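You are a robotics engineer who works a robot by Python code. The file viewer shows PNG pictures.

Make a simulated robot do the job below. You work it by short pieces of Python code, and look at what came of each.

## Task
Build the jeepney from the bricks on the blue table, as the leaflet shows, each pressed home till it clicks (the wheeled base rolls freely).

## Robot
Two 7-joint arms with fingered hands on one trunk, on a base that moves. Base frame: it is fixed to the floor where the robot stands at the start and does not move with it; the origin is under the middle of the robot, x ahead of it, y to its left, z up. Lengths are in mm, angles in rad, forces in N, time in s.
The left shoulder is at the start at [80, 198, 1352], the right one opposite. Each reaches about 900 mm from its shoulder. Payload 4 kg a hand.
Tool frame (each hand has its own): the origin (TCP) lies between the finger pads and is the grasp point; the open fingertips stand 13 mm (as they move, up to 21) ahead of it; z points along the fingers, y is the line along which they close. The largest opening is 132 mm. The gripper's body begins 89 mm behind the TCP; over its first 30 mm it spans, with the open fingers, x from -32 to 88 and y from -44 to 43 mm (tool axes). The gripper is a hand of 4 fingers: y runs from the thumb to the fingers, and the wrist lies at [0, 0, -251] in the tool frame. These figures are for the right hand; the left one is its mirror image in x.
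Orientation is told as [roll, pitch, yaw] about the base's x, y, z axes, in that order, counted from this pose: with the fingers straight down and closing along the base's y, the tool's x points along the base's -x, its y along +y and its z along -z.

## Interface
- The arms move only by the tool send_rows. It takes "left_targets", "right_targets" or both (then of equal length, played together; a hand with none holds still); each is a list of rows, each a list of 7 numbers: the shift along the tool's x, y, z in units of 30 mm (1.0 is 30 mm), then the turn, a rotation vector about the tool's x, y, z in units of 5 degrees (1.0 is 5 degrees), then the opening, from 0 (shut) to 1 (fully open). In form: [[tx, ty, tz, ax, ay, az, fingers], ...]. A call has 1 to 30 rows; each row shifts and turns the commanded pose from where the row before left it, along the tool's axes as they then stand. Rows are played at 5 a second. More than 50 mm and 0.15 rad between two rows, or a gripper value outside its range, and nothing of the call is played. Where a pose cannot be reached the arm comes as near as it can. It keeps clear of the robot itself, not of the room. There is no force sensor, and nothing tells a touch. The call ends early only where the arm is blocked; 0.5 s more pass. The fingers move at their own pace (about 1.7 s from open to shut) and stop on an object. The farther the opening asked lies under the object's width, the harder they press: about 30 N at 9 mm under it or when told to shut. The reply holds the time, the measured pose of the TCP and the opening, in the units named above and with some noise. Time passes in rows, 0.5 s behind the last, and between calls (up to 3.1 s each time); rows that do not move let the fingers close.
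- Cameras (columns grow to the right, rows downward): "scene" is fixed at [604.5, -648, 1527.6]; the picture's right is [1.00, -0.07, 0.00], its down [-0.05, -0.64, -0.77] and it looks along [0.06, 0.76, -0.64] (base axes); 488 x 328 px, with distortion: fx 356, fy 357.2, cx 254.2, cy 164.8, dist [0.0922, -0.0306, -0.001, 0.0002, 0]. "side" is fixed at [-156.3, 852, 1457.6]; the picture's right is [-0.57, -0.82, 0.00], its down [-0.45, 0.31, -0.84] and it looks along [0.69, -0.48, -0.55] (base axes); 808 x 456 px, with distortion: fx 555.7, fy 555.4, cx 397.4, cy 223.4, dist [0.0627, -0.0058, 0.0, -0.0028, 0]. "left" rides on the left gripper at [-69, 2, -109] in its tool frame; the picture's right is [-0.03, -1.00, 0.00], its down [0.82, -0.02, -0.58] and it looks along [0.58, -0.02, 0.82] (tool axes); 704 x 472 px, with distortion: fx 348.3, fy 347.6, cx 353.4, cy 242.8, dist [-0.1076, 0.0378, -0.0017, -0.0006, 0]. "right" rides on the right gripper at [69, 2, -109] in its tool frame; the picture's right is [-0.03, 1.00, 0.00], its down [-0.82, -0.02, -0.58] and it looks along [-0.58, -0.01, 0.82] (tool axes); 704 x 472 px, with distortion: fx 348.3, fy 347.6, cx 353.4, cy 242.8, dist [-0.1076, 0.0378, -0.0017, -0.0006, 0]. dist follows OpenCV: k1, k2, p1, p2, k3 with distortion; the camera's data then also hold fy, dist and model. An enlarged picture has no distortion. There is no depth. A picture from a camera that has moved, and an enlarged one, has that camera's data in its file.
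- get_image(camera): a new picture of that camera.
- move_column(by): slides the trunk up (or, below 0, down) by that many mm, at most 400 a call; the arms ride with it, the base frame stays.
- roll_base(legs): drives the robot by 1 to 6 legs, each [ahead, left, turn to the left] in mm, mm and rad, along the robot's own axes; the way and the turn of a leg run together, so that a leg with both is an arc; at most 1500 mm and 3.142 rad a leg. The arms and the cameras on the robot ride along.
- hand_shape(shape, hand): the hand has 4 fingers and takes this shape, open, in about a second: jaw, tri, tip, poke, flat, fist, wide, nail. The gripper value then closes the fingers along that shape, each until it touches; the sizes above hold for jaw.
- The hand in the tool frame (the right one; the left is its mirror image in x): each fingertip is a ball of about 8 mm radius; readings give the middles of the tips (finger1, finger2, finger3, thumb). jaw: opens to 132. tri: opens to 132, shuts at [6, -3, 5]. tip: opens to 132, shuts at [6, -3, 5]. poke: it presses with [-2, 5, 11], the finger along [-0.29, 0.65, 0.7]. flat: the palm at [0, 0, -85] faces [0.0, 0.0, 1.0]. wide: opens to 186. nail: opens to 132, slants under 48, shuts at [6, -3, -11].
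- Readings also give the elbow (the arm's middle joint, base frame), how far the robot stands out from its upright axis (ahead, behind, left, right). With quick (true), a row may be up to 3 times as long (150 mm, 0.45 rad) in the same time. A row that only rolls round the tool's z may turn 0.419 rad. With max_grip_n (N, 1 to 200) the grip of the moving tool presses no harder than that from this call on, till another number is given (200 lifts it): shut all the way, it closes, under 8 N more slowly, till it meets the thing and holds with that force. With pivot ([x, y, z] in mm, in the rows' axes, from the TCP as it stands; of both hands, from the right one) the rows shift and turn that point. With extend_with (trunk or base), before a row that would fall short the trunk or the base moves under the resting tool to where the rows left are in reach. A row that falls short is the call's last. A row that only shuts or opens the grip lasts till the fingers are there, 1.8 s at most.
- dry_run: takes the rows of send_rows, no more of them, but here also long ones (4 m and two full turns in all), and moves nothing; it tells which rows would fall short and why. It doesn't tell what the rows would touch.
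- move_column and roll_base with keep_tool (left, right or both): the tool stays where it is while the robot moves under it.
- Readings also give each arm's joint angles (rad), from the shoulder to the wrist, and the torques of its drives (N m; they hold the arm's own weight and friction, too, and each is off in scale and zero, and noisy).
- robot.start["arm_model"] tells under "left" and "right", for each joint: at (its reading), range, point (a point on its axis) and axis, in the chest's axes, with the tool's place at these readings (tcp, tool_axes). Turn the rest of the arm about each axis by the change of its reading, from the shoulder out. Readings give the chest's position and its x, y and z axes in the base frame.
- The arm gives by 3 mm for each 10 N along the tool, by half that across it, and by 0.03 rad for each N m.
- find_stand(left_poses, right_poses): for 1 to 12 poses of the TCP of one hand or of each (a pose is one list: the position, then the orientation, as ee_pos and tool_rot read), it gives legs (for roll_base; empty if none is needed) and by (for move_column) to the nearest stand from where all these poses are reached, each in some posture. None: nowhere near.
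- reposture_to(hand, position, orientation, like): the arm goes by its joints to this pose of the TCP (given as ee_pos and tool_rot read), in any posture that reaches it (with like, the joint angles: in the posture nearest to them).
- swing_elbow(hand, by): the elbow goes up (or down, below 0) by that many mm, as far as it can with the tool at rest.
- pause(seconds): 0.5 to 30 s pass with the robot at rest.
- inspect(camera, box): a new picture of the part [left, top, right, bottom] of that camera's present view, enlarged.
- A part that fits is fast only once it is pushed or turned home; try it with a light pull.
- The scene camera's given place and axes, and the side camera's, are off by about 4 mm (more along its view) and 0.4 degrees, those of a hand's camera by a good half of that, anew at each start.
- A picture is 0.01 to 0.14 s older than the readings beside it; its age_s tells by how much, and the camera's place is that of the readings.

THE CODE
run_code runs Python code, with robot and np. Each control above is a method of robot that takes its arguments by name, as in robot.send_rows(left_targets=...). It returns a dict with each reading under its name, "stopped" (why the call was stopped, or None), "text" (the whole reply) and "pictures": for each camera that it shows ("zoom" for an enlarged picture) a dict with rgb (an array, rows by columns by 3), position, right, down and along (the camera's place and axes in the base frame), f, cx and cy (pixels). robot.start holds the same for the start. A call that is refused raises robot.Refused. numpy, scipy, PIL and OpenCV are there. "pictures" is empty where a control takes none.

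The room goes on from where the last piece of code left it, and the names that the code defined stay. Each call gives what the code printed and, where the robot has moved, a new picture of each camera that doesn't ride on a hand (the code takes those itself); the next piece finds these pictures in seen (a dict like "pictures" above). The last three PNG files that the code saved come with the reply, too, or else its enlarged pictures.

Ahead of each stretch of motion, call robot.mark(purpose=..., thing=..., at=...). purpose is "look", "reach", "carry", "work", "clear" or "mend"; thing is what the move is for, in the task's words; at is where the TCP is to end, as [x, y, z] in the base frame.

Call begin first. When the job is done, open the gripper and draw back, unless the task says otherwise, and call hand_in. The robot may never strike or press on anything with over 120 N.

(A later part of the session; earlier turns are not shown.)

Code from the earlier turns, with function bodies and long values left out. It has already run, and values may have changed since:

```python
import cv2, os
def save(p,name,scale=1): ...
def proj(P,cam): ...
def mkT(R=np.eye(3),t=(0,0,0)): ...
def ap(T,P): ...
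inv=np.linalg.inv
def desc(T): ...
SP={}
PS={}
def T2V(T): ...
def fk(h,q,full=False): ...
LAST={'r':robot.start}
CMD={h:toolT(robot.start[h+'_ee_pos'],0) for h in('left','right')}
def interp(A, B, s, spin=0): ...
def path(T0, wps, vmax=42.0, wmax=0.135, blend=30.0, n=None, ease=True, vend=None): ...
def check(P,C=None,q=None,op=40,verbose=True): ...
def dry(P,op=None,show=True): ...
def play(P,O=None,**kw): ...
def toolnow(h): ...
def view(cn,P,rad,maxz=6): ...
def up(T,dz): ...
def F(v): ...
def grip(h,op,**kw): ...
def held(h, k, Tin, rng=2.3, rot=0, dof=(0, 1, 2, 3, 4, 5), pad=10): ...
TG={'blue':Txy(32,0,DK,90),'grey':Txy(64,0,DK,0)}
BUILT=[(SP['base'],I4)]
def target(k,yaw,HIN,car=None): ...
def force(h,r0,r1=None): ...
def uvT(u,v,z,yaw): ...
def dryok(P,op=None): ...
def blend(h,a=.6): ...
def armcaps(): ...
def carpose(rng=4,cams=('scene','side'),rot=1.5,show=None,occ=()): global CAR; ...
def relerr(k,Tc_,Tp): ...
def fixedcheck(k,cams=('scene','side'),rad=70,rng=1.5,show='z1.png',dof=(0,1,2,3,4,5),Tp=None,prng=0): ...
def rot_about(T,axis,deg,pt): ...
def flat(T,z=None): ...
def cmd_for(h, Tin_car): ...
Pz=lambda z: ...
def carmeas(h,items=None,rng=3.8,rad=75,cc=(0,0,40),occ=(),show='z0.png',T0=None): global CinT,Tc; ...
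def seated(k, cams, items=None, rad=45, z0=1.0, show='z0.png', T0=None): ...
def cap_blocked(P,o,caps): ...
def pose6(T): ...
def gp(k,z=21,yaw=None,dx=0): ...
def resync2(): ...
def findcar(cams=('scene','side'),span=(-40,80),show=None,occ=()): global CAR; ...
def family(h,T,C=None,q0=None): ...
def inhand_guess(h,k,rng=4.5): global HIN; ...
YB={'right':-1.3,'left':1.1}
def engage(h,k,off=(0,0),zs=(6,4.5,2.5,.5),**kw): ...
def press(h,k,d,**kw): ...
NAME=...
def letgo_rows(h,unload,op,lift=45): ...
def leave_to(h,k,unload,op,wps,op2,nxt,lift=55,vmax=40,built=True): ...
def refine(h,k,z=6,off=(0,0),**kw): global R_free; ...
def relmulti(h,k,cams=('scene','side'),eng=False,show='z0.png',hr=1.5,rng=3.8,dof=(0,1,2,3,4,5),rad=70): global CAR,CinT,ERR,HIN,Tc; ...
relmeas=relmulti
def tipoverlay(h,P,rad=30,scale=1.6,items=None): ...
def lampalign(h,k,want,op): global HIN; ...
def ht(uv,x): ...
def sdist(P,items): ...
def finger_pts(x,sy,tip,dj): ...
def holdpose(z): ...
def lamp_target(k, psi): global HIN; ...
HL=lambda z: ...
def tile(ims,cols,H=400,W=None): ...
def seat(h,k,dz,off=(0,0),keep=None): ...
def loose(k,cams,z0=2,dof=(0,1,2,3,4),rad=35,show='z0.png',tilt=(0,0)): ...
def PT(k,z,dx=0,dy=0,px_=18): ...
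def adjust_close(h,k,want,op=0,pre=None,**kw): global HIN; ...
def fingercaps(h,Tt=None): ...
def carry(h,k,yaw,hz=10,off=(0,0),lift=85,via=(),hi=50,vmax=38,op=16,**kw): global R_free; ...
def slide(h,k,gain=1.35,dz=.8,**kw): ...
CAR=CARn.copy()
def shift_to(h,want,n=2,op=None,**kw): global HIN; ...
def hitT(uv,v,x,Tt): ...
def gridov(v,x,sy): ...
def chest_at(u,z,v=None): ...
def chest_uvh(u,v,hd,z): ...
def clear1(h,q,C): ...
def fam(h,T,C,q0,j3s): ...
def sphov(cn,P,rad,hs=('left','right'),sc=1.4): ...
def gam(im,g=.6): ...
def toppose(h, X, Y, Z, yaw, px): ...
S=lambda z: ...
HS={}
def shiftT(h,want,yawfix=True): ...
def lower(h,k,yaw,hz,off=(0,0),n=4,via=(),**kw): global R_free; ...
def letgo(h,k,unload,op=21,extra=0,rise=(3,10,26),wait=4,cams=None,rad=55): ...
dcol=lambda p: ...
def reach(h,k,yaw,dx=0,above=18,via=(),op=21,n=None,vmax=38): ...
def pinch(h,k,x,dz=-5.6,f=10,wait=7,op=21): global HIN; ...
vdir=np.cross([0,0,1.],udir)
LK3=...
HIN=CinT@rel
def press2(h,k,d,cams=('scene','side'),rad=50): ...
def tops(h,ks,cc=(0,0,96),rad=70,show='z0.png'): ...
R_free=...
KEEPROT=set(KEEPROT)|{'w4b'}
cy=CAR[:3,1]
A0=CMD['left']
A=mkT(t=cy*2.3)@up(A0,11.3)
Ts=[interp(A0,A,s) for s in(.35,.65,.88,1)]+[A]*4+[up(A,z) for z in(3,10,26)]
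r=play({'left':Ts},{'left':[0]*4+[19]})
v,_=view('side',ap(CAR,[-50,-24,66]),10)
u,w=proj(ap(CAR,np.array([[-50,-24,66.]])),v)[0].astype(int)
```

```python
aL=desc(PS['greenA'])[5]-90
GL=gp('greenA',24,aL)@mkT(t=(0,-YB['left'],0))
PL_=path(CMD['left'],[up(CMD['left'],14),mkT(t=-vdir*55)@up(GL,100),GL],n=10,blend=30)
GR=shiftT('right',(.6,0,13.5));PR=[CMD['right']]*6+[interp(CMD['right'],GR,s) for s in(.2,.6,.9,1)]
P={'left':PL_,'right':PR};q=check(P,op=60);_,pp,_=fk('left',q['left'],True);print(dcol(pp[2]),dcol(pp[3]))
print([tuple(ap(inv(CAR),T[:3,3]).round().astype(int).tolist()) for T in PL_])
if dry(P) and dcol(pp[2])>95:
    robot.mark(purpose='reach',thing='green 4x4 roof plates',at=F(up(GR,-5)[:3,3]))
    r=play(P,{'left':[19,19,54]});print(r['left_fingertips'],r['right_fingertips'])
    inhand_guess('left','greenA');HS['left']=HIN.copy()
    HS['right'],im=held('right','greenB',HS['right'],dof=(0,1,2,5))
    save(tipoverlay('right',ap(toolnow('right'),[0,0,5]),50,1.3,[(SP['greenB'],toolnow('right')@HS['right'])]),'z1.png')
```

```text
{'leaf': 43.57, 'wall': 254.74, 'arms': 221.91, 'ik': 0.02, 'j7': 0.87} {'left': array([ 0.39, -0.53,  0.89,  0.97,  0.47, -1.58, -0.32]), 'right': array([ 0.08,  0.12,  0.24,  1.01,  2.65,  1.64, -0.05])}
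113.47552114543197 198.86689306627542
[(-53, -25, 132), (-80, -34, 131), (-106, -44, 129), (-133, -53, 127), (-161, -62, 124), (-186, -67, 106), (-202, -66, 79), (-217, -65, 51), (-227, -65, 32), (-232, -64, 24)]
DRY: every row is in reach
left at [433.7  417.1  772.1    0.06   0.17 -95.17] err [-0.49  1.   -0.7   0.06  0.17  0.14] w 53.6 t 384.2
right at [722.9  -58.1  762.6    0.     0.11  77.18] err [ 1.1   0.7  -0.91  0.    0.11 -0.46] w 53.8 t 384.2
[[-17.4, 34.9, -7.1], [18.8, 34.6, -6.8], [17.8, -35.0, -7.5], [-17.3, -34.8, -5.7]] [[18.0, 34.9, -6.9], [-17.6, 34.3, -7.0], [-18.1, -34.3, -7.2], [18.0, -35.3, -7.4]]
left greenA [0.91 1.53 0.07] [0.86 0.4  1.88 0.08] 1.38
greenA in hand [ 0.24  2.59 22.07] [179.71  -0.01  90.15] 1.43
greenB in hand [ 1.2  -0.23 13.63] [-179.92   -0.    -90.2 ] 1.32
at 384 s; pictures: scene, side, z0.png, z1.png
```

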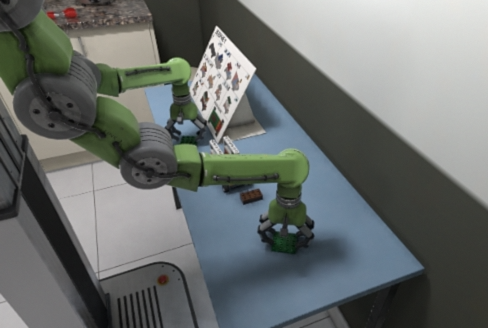

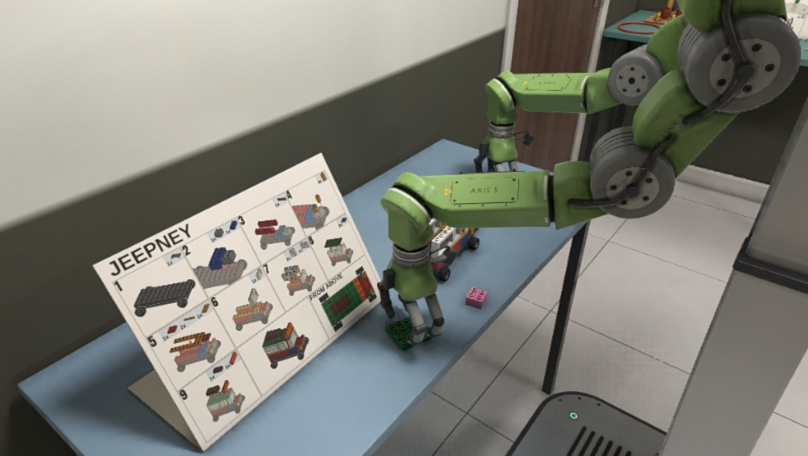

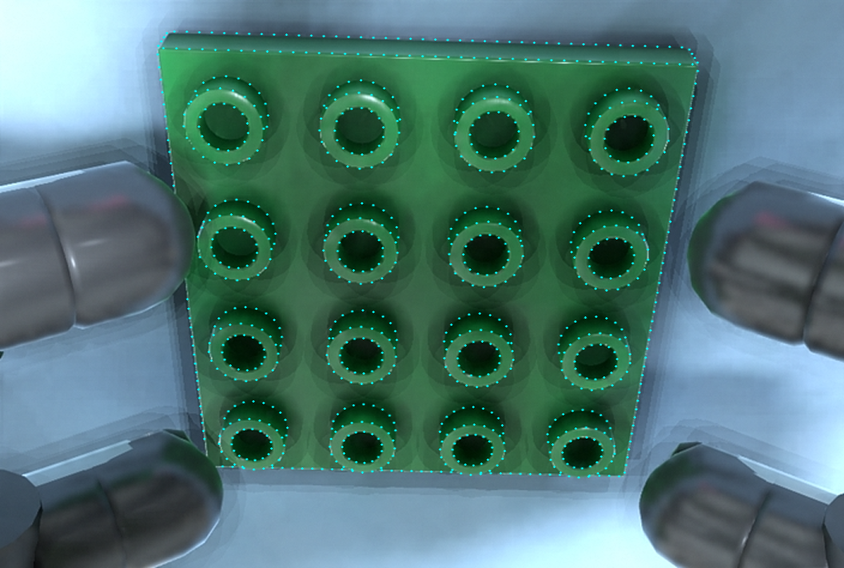

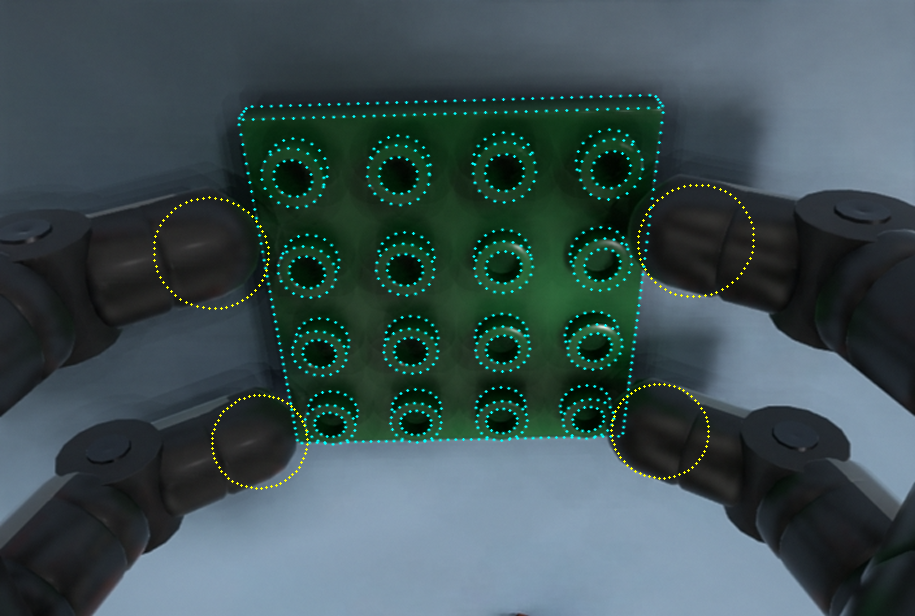

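```python
h='right';G=shiftT(h,(.6,.25,8.7));A=CMD[h];Gh=G.copy();Gh[2,3]=A[2,3]
r=play({h:[up(Gh,-.8),up(G,2),G]});HS[h],im=held(h,'greenB',HS[h],dof=(0,1,2,5));print(r['right_fingertips'])
r=play({h:[G]*7},{h:0},max_grip_n=8);print(r['right_fingertips'])
HS[h],im=held(h,'greenB',HS[h]);HIN=HS[h].copy()
v,_=view('scene',ap(toolnow(h),[0,0,0]),45)
save(tile([tipoverlay(h,ap(toolnow(h),[0,0,5]),50,1.1,[(SP['greenB'],toolnow(h)@HIN)]),cv2.resize(gam(v['rgb'],.7),None,fx=1.6,fy=1.6,interpolation=cv2.INTER_CUBIC)],2,520,780),'z0.png')
```

```text
right at [721.5  -59.   759.5    0.17   0.17  77.81] err [ 0.63  0.21  0.91  0.17  0.17 -0.03] w 53.8 t 385.0
greenB in hand [-0.35 -0.32  9.45] [-179.92   -0.01  -89.69] 1.32
[[18.0, 34.9, -6.9], [-17.6, 34.3, -7.0], [-18.1, -34.3, -7.2], [18.0, -35.3, -7.4]]
right at [721.   -59.3  756.9   -0.     0.17  77.81] err [ 0.13 -0.09 -1.69 -0.    0.17 -0.03] w 50.0 t 387.0
[[17.5, 32.0, -10.3], [-18.6, 31.5, -10.6], [-18.8, -32.1, -10.6], [17.8, -33.5, -8.3]]
greenB in hand [-1.1  -1.56  8.39] [-179.24   -0.53  -90.03] 1.31
at 387 s; pictures: scene, side, z0.png
```

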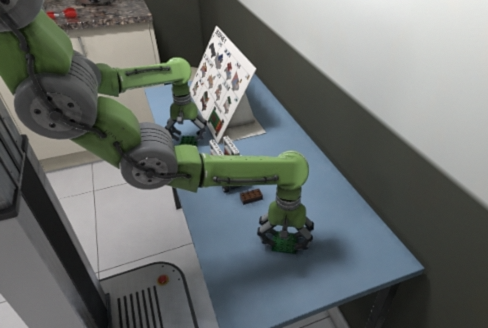

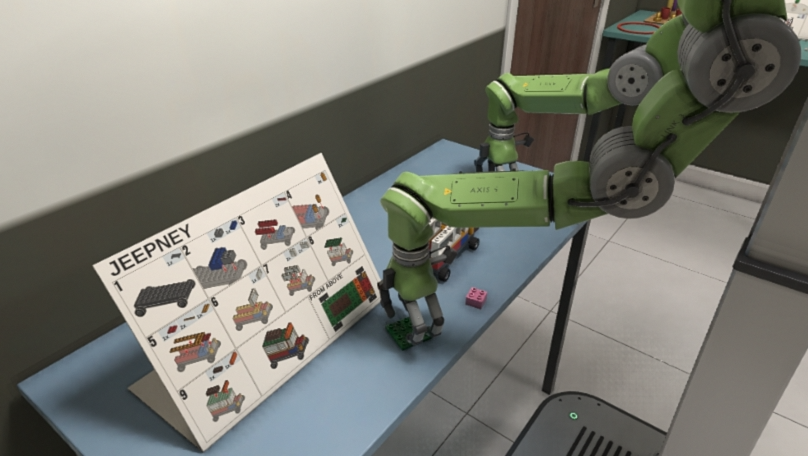

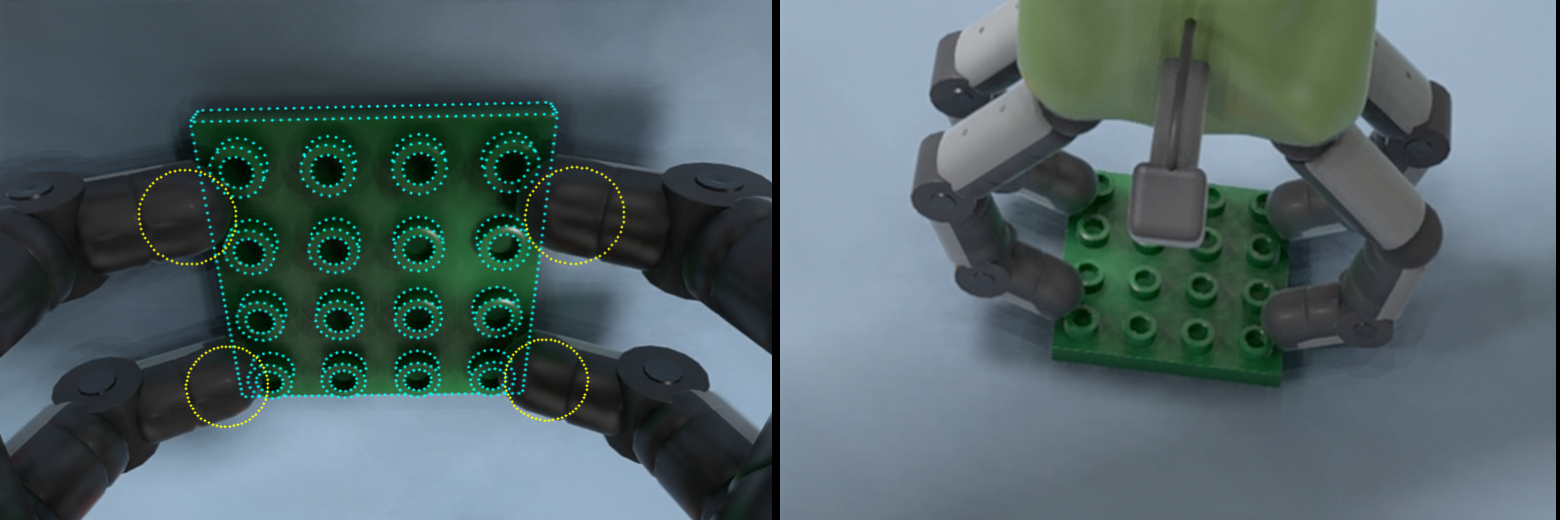

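```python
A=CMD[h];r=play({h:[up(A,-1.8),up(A,-3.4),up(A,-3.4)]});print(r['right_fingertips']);HS[h],im=held(h,'greenB',HS[h])
robot.mark(purpose='carry',thing=NAME['greenB'],at=F(target('greenB',111,HS[h])[:3,3]))
r=play({h:[up(A,z) for z in(-2,-.5,1.5,4.5,9)]});print(r['right_fingertips'])
HS[h],im=held(h,'greenB',HS[h]);HIN=HS[h].copy()
v,_=view('scene',ap(toolnow(h),[0,0,0]),45)
save(tile([tipoverlay(h,ap(toolnow(h),[0,0,5]),50,1.1,[(SP['greenB'],toolnow(h)@HIN)]),cv2.resize(gam(v['rgb'],.7),None,fx=1.6,fy=1.6,interpolation=cv2.INTER_CUBIC)],2,520,780),'z0.png')
```

```text
right at [722.2  -58.4  757.2   -0.11   0.29  77.81] err [ 1.33  0.81  2.01 -0.11  0.29 -0.03] w 50.0 t 387.7
[[17.5, 32.0, -10.3], [-18.6, 31.5, -10.6], [-18.8, -32.1, -10.6], [17.8, -33.5, -8.3]]
greenB in hand [-1.06 -1.44  8.27] [-179.55   -0.2   -90.03] 1.31
right at [722.5  -57.9  765.4    0.11   0.17  77.81] err [ 1.63  1.31 -2.19  0.11  0.17 -0.03] w 50.0 t 389.2
[[18.3, 31.7, -9.3], [-18.6, 31.5, -10.6], [-18.8, -32.1, -10.6], [17.8, -33.5, -8.3]]
greenB in hand [-1.16 -1.59  8.64] [-179.25   -0.29  -90.05] 1.32
at 389 s; pictures: scene, side, z0.png
```

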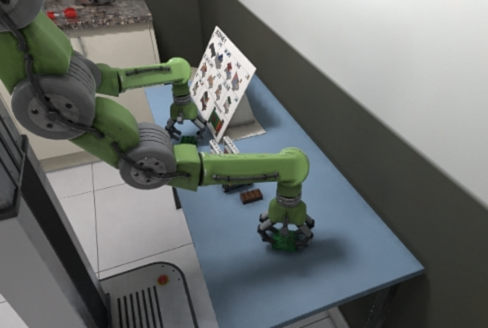

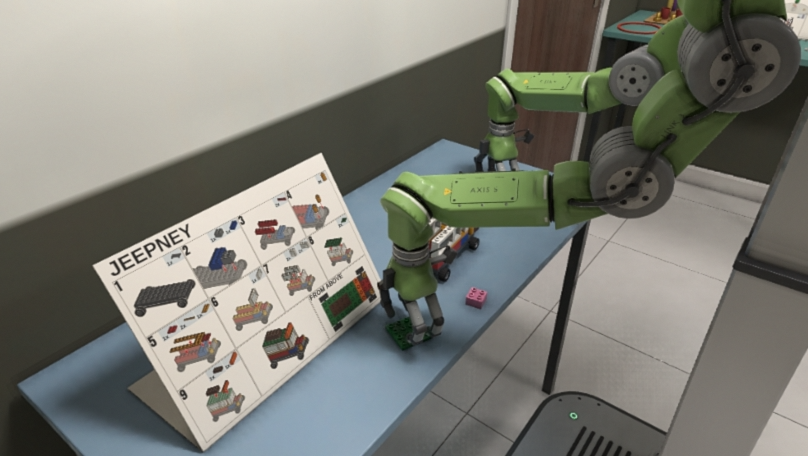

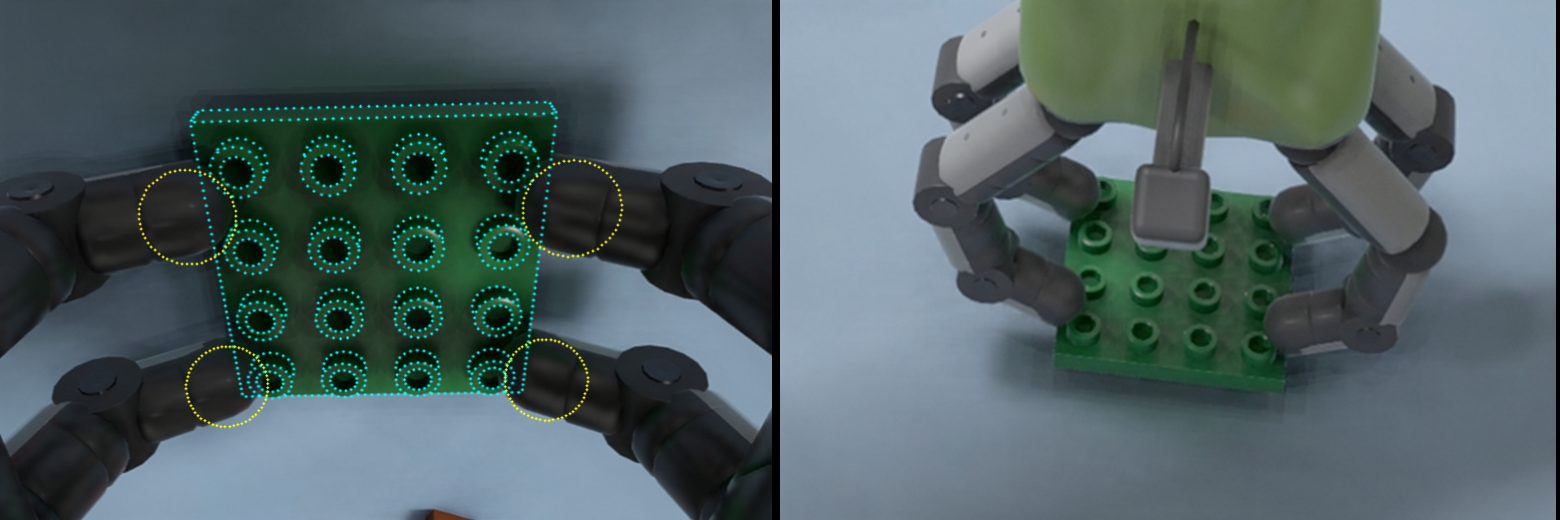

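```python
H0=HIN.copy();HIN,im=held(h,'greenB',HIN,rng=0);print('creep',T2V(inv(H0)@HIN))
G0=target('greenB',111,HIN);cx=CAR[:3,0];cy=CAR[:3,1];A=CMD[h]
PR=path(A,[mkT(t=vdir*15)@up(A,55),mkT(t=cx*110)@up(G0,30),up(G0,28),up(G0,11)],n=14,blend=22)
P={'right':PR};q=check(P,op=70)
print([tuple(ap(inv(CAR),ap(T,HIN[:3,3])).round().astype(int).tolist()) for T in PR])
if np.abs(T2V(inv(H0)@HIN)[:3]).max()<.5 and dry(P):
    R_free=play(P);relmeas('right','greenB',hr=2.3,**LK3);print(LAST['r']['right_fingertips'])
```

```text
greenB in hand [-1.16 -1.62  8.6 ] [-179.23   -0.26  -89.99] 1.33
creep [ 0.03 -0.01  0.04  0.02 -0.03 -0.06]
{'leaf': 163.83, 'wall': 252.39, 'arms': 138.69, 'ik': 0.01, 'j7': 0.36} {'right': array([-0.65,  0.06,  0.53,  1.04,  2.47,  1.99, -0.08])}
[(311, 30, 24), (303, 30, 52), (282, 27, 71), (255, 23, 81), (227, 18, 91), (200, 13, 100), (173, 8, 110), (145, 3, 119), (117, 0, 125), (88, 0, 125), (59, 0, 125), (30, 0, 124), (16, 0, 116), (16, 0, 107)]
DRY: every row is in reach
right at [584.8  208.1  863.1   -0.34   0.8  111.21] err [ 0.65  0.61 -1.37 -0.08  0.03 -0.38] w 50.0 t 393.1
hand only [-0.84 -0.68  9.66 -0.49  0.72 -0.26] 
all cams  [-0.52 -0.68 10.13 -0.48  0.31 -0.27] 1.31 car scores 1.42 1.24 1.31 HIN [-1.96 -1.79  8.44] car [579.33 224.4  -68.4 ]
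[[18.3, 31.7, -9.3], [-17.0, 30.2, -10.6], [-18.3, -31.3, -9.8], [17.8, -33.5, -8.3]]
at 393 s; pictures: scene, side, z0.png
```

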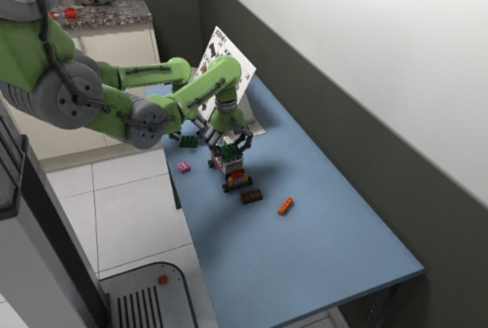

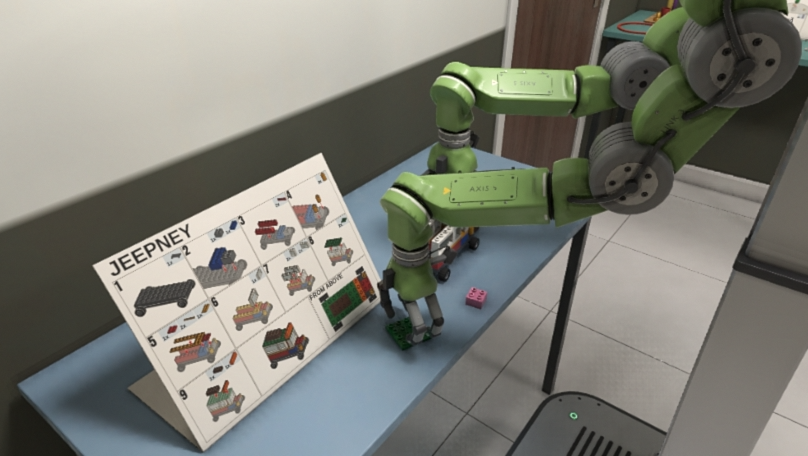

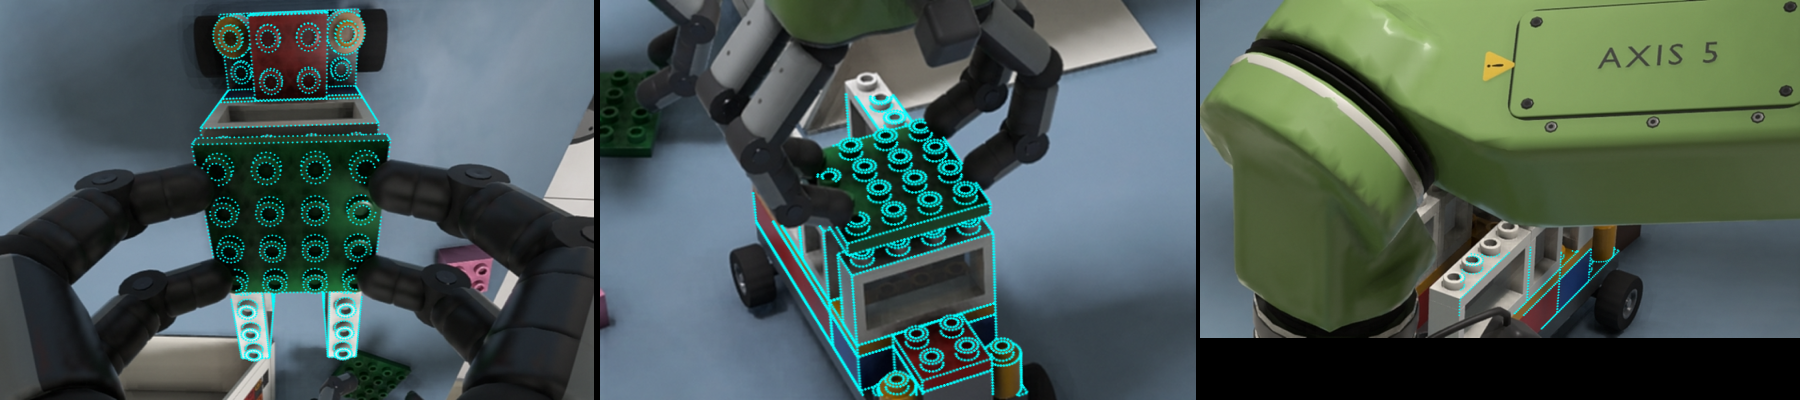

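```python
refine('right','greenB',5.5,off=(-.15,-.3),**LK3)
```

```text
right at [585.7  206.3  857.6   -0.57   1.03 111.78] err [ 1.13 -0.98 -2.23  0.17 -0.05 -0.06] w 50.0 t 393.8
hand only [-0.33  0.55  4.5  -0.14  0.45  0.24] 
all cams  [-0.03  0.55  4.95 -0.12  0.07  0.24] 1.3 car scores 1.41 1.26 1.3 HIN [-1.99 -1.79  8.5 ] car [579.36 224.32 -68.41]
at 394 s; pictures: scene, side, z0.png
```

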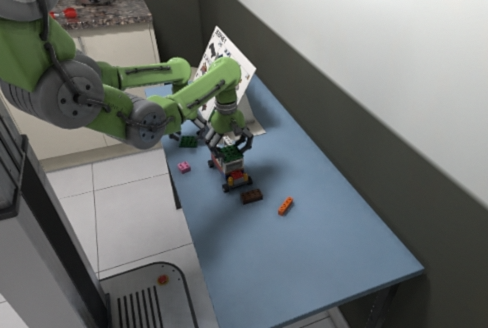

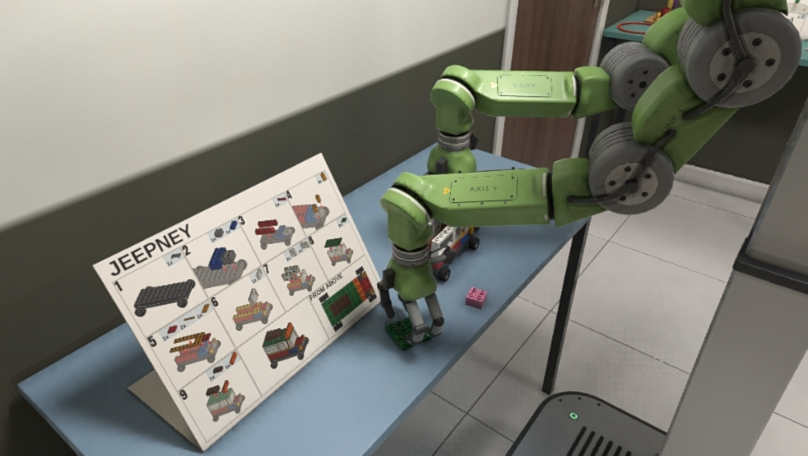

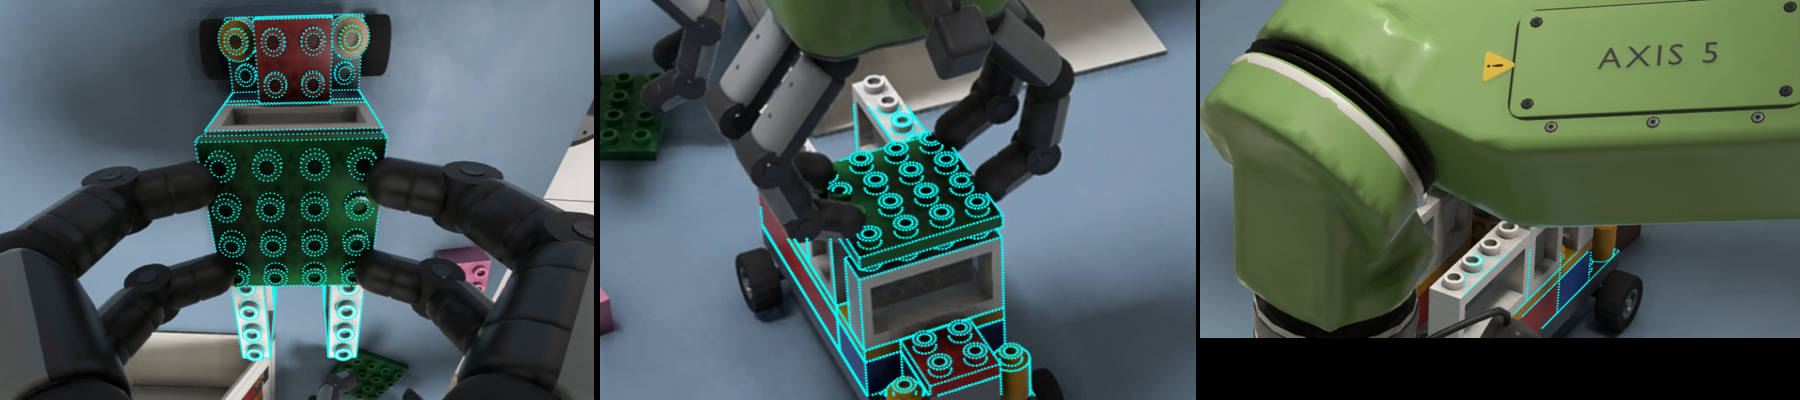

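```python
robot.mark(purpose='work',thing=NAME['greenB'],at=F(seat('right','greenB',0)[:3,3]))
A=CMD[h];d=-.75*CAR[:3,1]+.05*CAR[:3,0];A2=rot_about(A,[0,0,1],-.12,ap(A,HIN[:3,3]))
r=play({h:[mkT(t=d)@A2,mkT(t=d)@up(A2,-.8),mkT(t=d)@up(A2,-2.2)]});relmeas(h,'greenB',**LK3);print(force(h,R_free))
```

```text
right at [585.1  206.8  858.    -0.57   1.03 111.78] err [ 1.22 -0.16  0.37  0.17 -0.05  0.06] w 49.9 t 394.6
hand only [ 0.13 -1.37  3.61  0.18  0.18  0.22] 
all cams  [ 0.42 -1.37  4.07  0.15 -0.15  0.22] 1.3 car scores 1.44 1.26 1.3 HIN [-1.9  -1.51  8.58] car [579.35 224.59 -68.37]
[ 2.15  2.16 -5.05]
at 395 s; pictures: scene, side, z0.png
```

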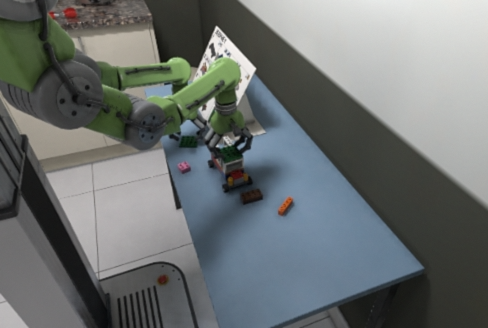

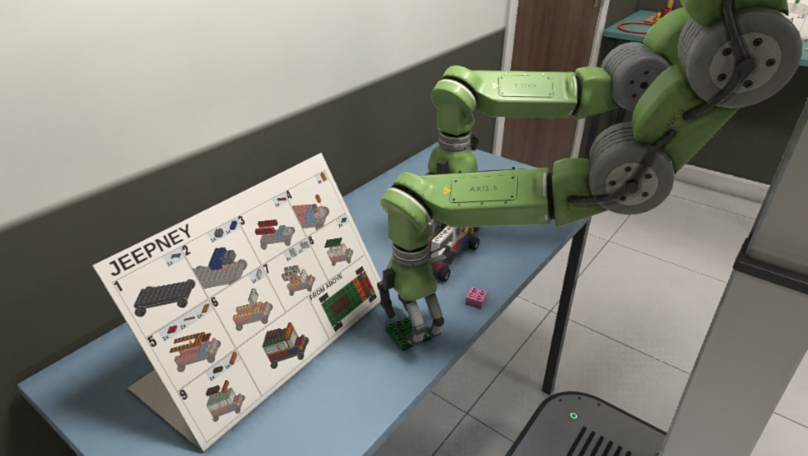

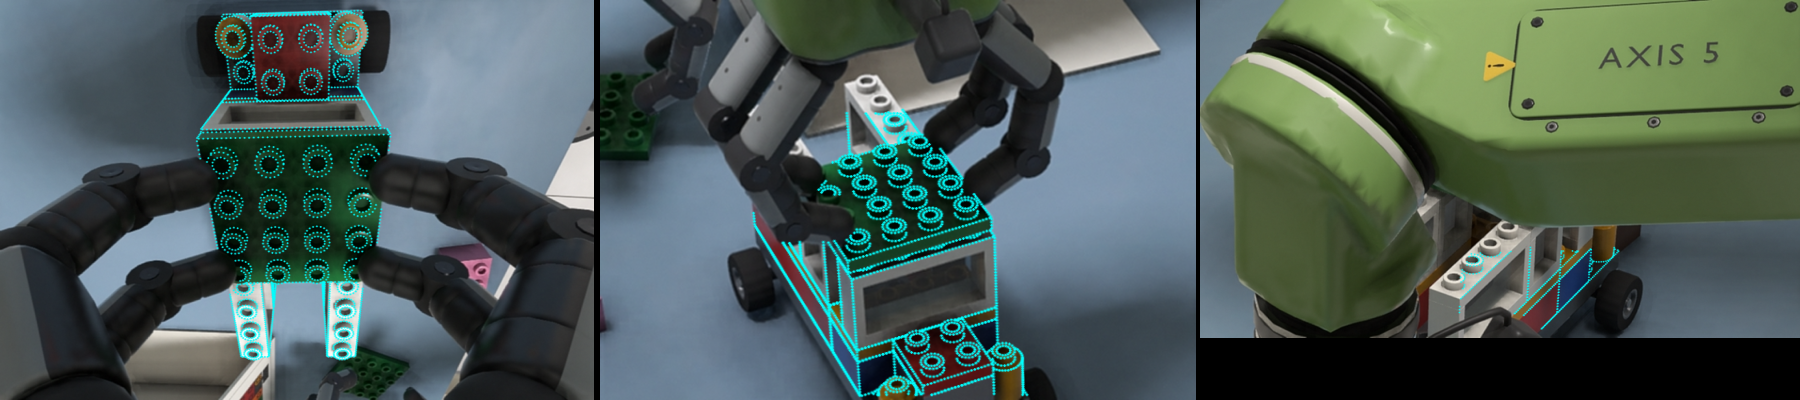

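```python
relmeas('right','greenB',**LK3);print(force('right',R_free))
```

```text
hand only [ 0.14 -1.39  3.62  0.15  0.14  0.2 ] 
all cams  [ 0.42 -1.38  4.06  0.16 -0.19  0.19] 1.3 car scores 1.42 1.25 1.3 HIN [-1.94 -1.55  8.55] car [579.35 224.59 -68.37]
[ 2.15  2.16 -5.05]
at 395 s; pictures: z0.png
```

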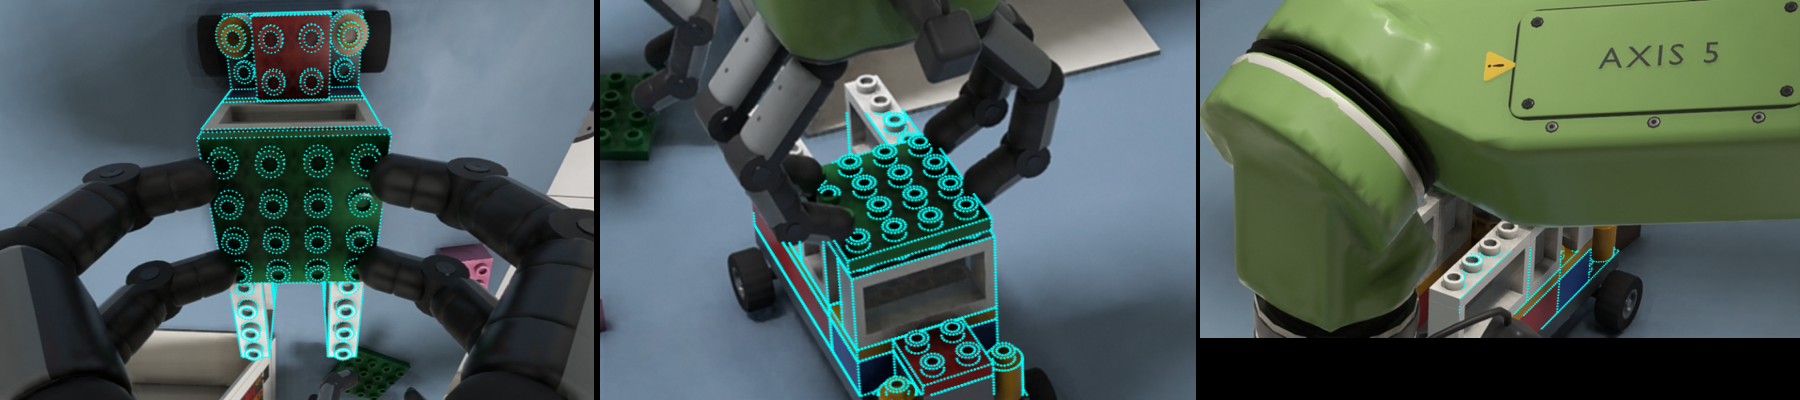

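```python
h='right';k='greenB';KEEPROT.add(k)
A=CMD[h];d=CAR[:3,1]*1.0-CAR[:3,0]*.2
robot.mark(purpose='work',thing=NAME[k],at=F(A[:3,3]+d))
B=mkT(t=d)@A
r=play({h:[up(interp(A,B,.1),1.0),up(interp(A,B,.7),1.1),up(B,.9),up(B,.3)]})
relmeas(h,k,**LK3);print(force(h,R_free))
```

```text
right at [585.9  206.3  858.1   -0.57   1.03 111.78] err [ 1.16 -1.21  0.17  0.17 -0.05  0.06] w 50.1 t 395.7
hand only [-0.18 -0.04  3.15  0.17 -0.16  0.04] 
all cams  [ 0.14 -0.05  3.66  0.1  -0.56  0.06] 1.28 car scores 1.42 1.27 1.35 HIN [-1.89 -1.45  8.66] car [579.37 224.   -68.26]
[-3.33 -4.22  4.93]
at 396 s; pictures: scene, side, z0.png
```

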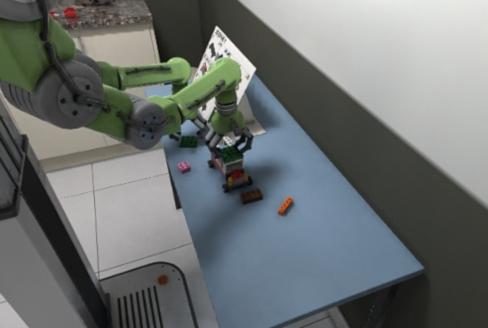

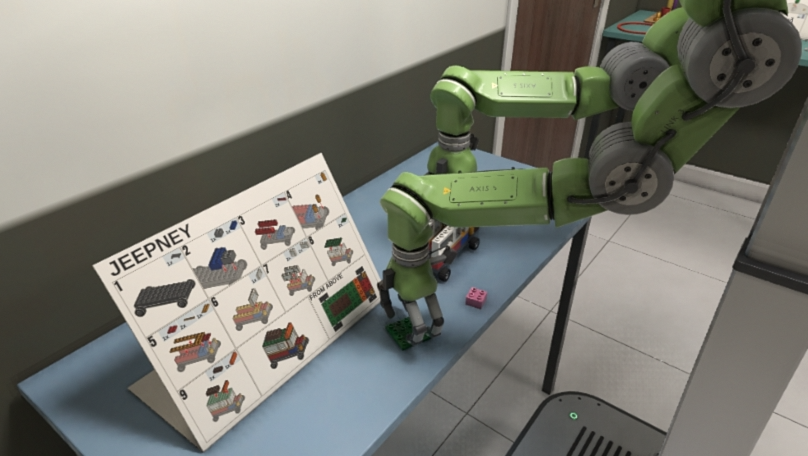

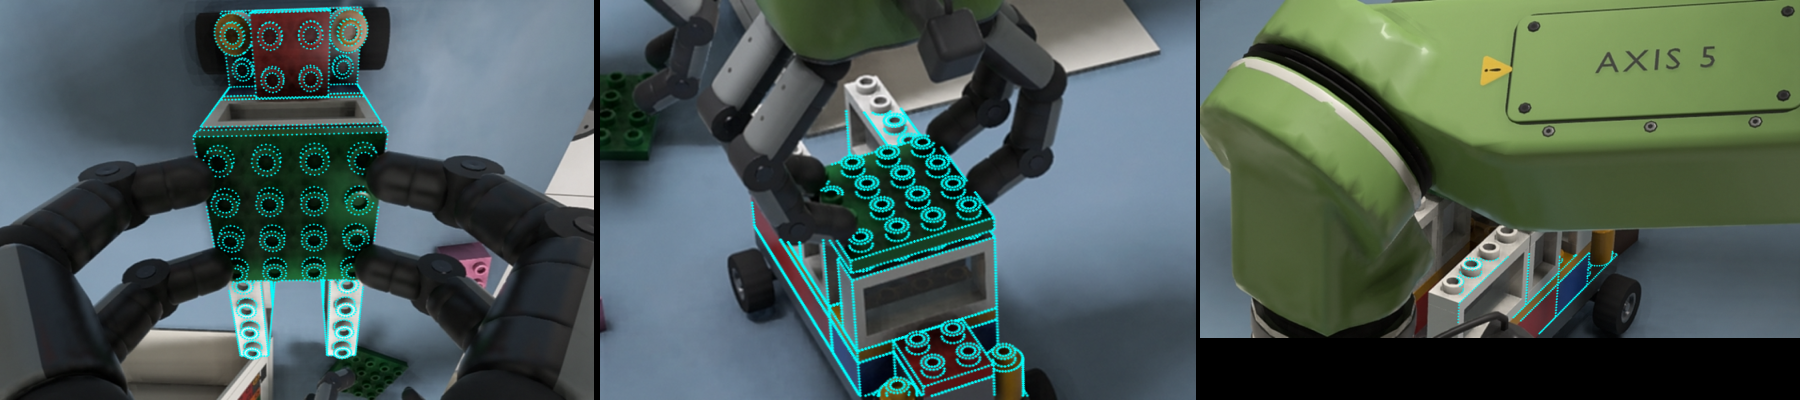

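```python
A=CMD[h];APRE=A.copy()
robot.mark(purpose='work',thing=NAME[k],at=F(A[:3,3]-[0,0,3.5]))
Ts=[mkT(t=-CAR[:3,1]*1.4*s+CAR[:3,0]*.4*s)@up(A,-12.5*s) for s in (.2,.4,.6,.8,1)]
r=play({h:Ts})
relmeas(h,k,eng=True,**LK3);print(force(h,R_free),r[h+'_fingertips'])
```

```text
right at [584.8  209.1  852.8   -1.15   0.86 111.78] err [ 1.21  2.48  7.37 -0.4  -0.22  0.06] w 49.5 t 397.2
hand only [-0.01 -0.1   1.9   0.71  0.92  0.2 ] 
all cams  [ 0.37 -0.13  2.41  0.81  0.53  0.01] 1.28 car scores 1.42 1.23 1.36 HIN [-1.73 -1.02  5.99] car [578.37 226.22 -68.31]
[ -0.72   2.14 -19.24] [[18.1, 33.1, -10.7], [-18.4, 32.1, -9.7], [-18.3, -31.3, -9.8], [18.3, -31.7, -9.5]]
at 397 s; pictures: scene, side, z0.png
```

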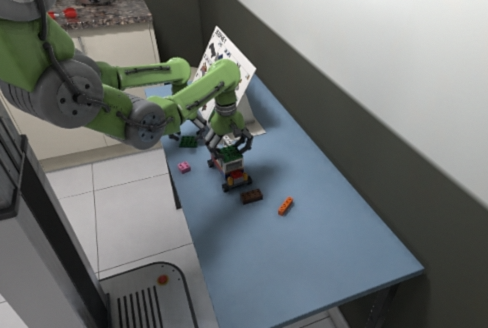

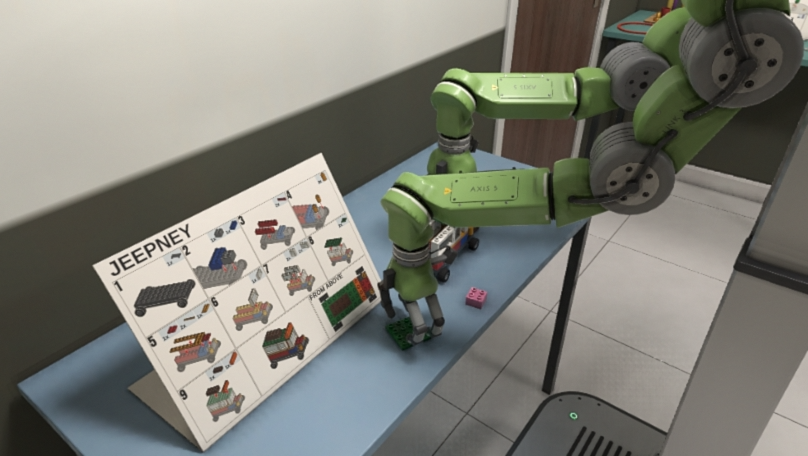

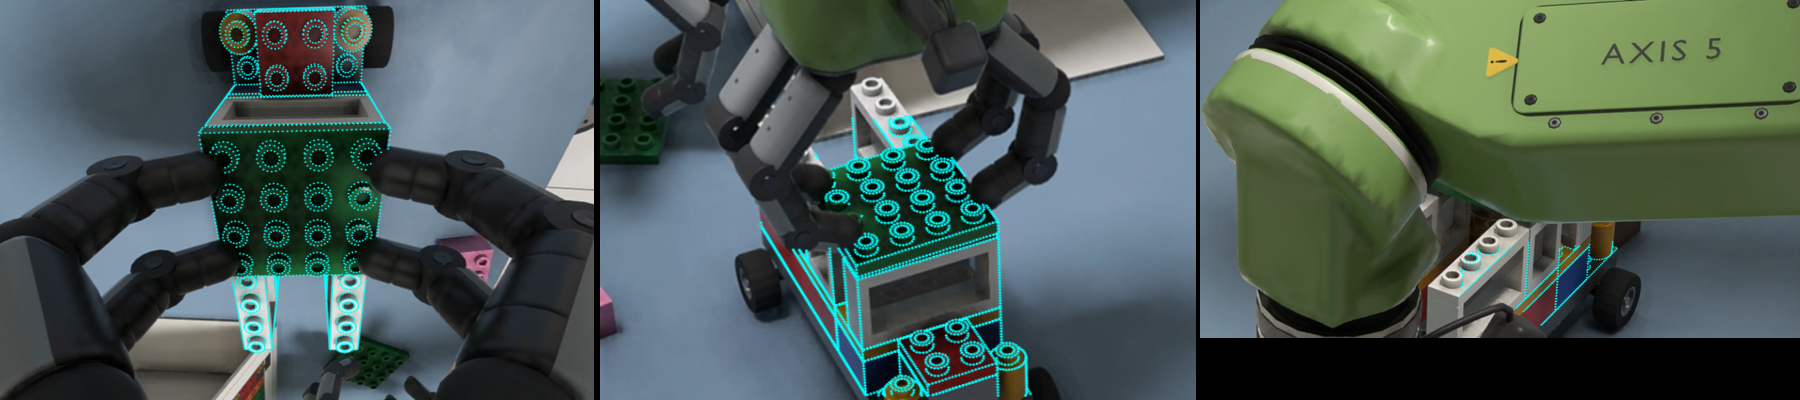

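```python
A=CMD[h]
Ts=[mkT(t=-CAR[:3,1]*.6*s+CAR[:3,0]*.6*s)@up(A,-5.5*s) for s in (.4,.75,1)]
r=play({h:Ts})
relmeas(h,k,eng=True,**LK3);print(force(h,R_free),r[h+'_fingertips'])
```

```text
right at [585.2  210.5  851.4   -1.2    0.92 111.67] err [ 1.95  4.66 11.47 -0.46 -0.16 -0.06] w 48.7 t 398.0
hand only [-0.29 -0.13 -0.33  0.    0.53  0.01] 
all cams  [-0.02 -0.1   0.08 -0.    0.2   0.03] 1.31 car scores 1.42 1.22 1.32 HIN [-2.03 -1.33  6.07] car [578.69 225.7  -68.31]
[  4.1    6.3  -31.67] [[18.1, 33.1, -10.7], [-19.2, 31.1, -11.0], [-18.3, -31.3, -9.8], [18.8, -33.9, -9.5]]
at 398 s; pictures: scene, side, z0.png
```

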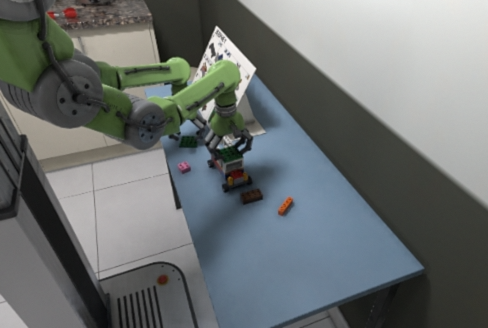

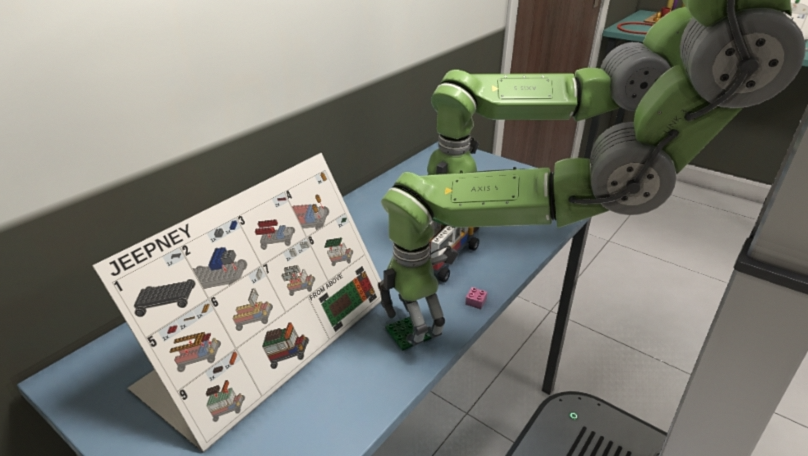

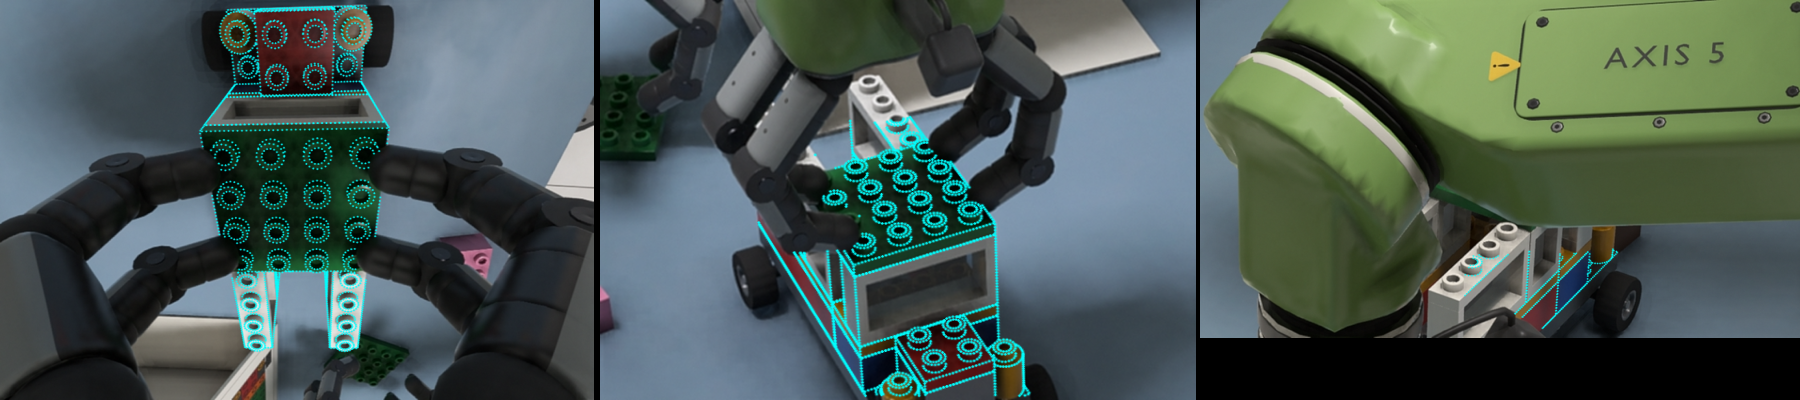

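```python
A0=CMD[h];play({h:[up(A0,-1.5)]});print('F',force(h,R_free))
B=CMD[h];A=mkT(t=-CAR[:3,1]*.5-CAR[:3,0]*.5)@up(APRE,-3.8)
Ts=[interp(B,A,s) for s in(.3,.58,.8,.93,1)]+[A]*4+[up(A,z) for z in (3,10,26)];ops=[0]*5+[60]*7
robot.mark(purpose='clear',thing=NAME[k],at=F(Ts[-1][:3,3]))
r=play({h:Ts},{h:ops});print(r[h+'_fingertips'])
if not any(b[1] is TG[k] for b in BUILT): BUILT.append((SP[k],TG[k]))
findcar(span=(-12,12));T=loose(k,('scene','side',h),z0=.3,rad=60)
```

```text
right at [585.1  211.   851.2   -1.26   0.86 111.67] err [ 1.85  5.16 12.77 -0.52 -0.22 -0.06] w 48.7 t 398.3
F [  7.24   9.01 -37.31]
right at [585.   207.9  879.4   -0.63   0.97 111.61] err [ 0.91  0.11 -0.73  0.12 -0.1  -0.12] w 60.6 t 402.0
[[18.0, 37.4, -1.4], [-18.0, 39.3, -1.7], [-17.7, -37.6, -2.7], [17.6, -37.9, -2.3]]
[[  1.22   0.     0.  ]
 [  1.19  -1.     0.  ]
 [  0.83 -16.     0.  ]]
car [578.23 225.74 -68.2 ] moved [-0.2  -0.42  0.1 ] 1.34
scene 1.31; side 1.39; right 1.35; greenB [-0.   -0.03  0.    0.04 -0.08  0.  ] 1.42
at 402 s; pictures: scene, side, z0.png
```

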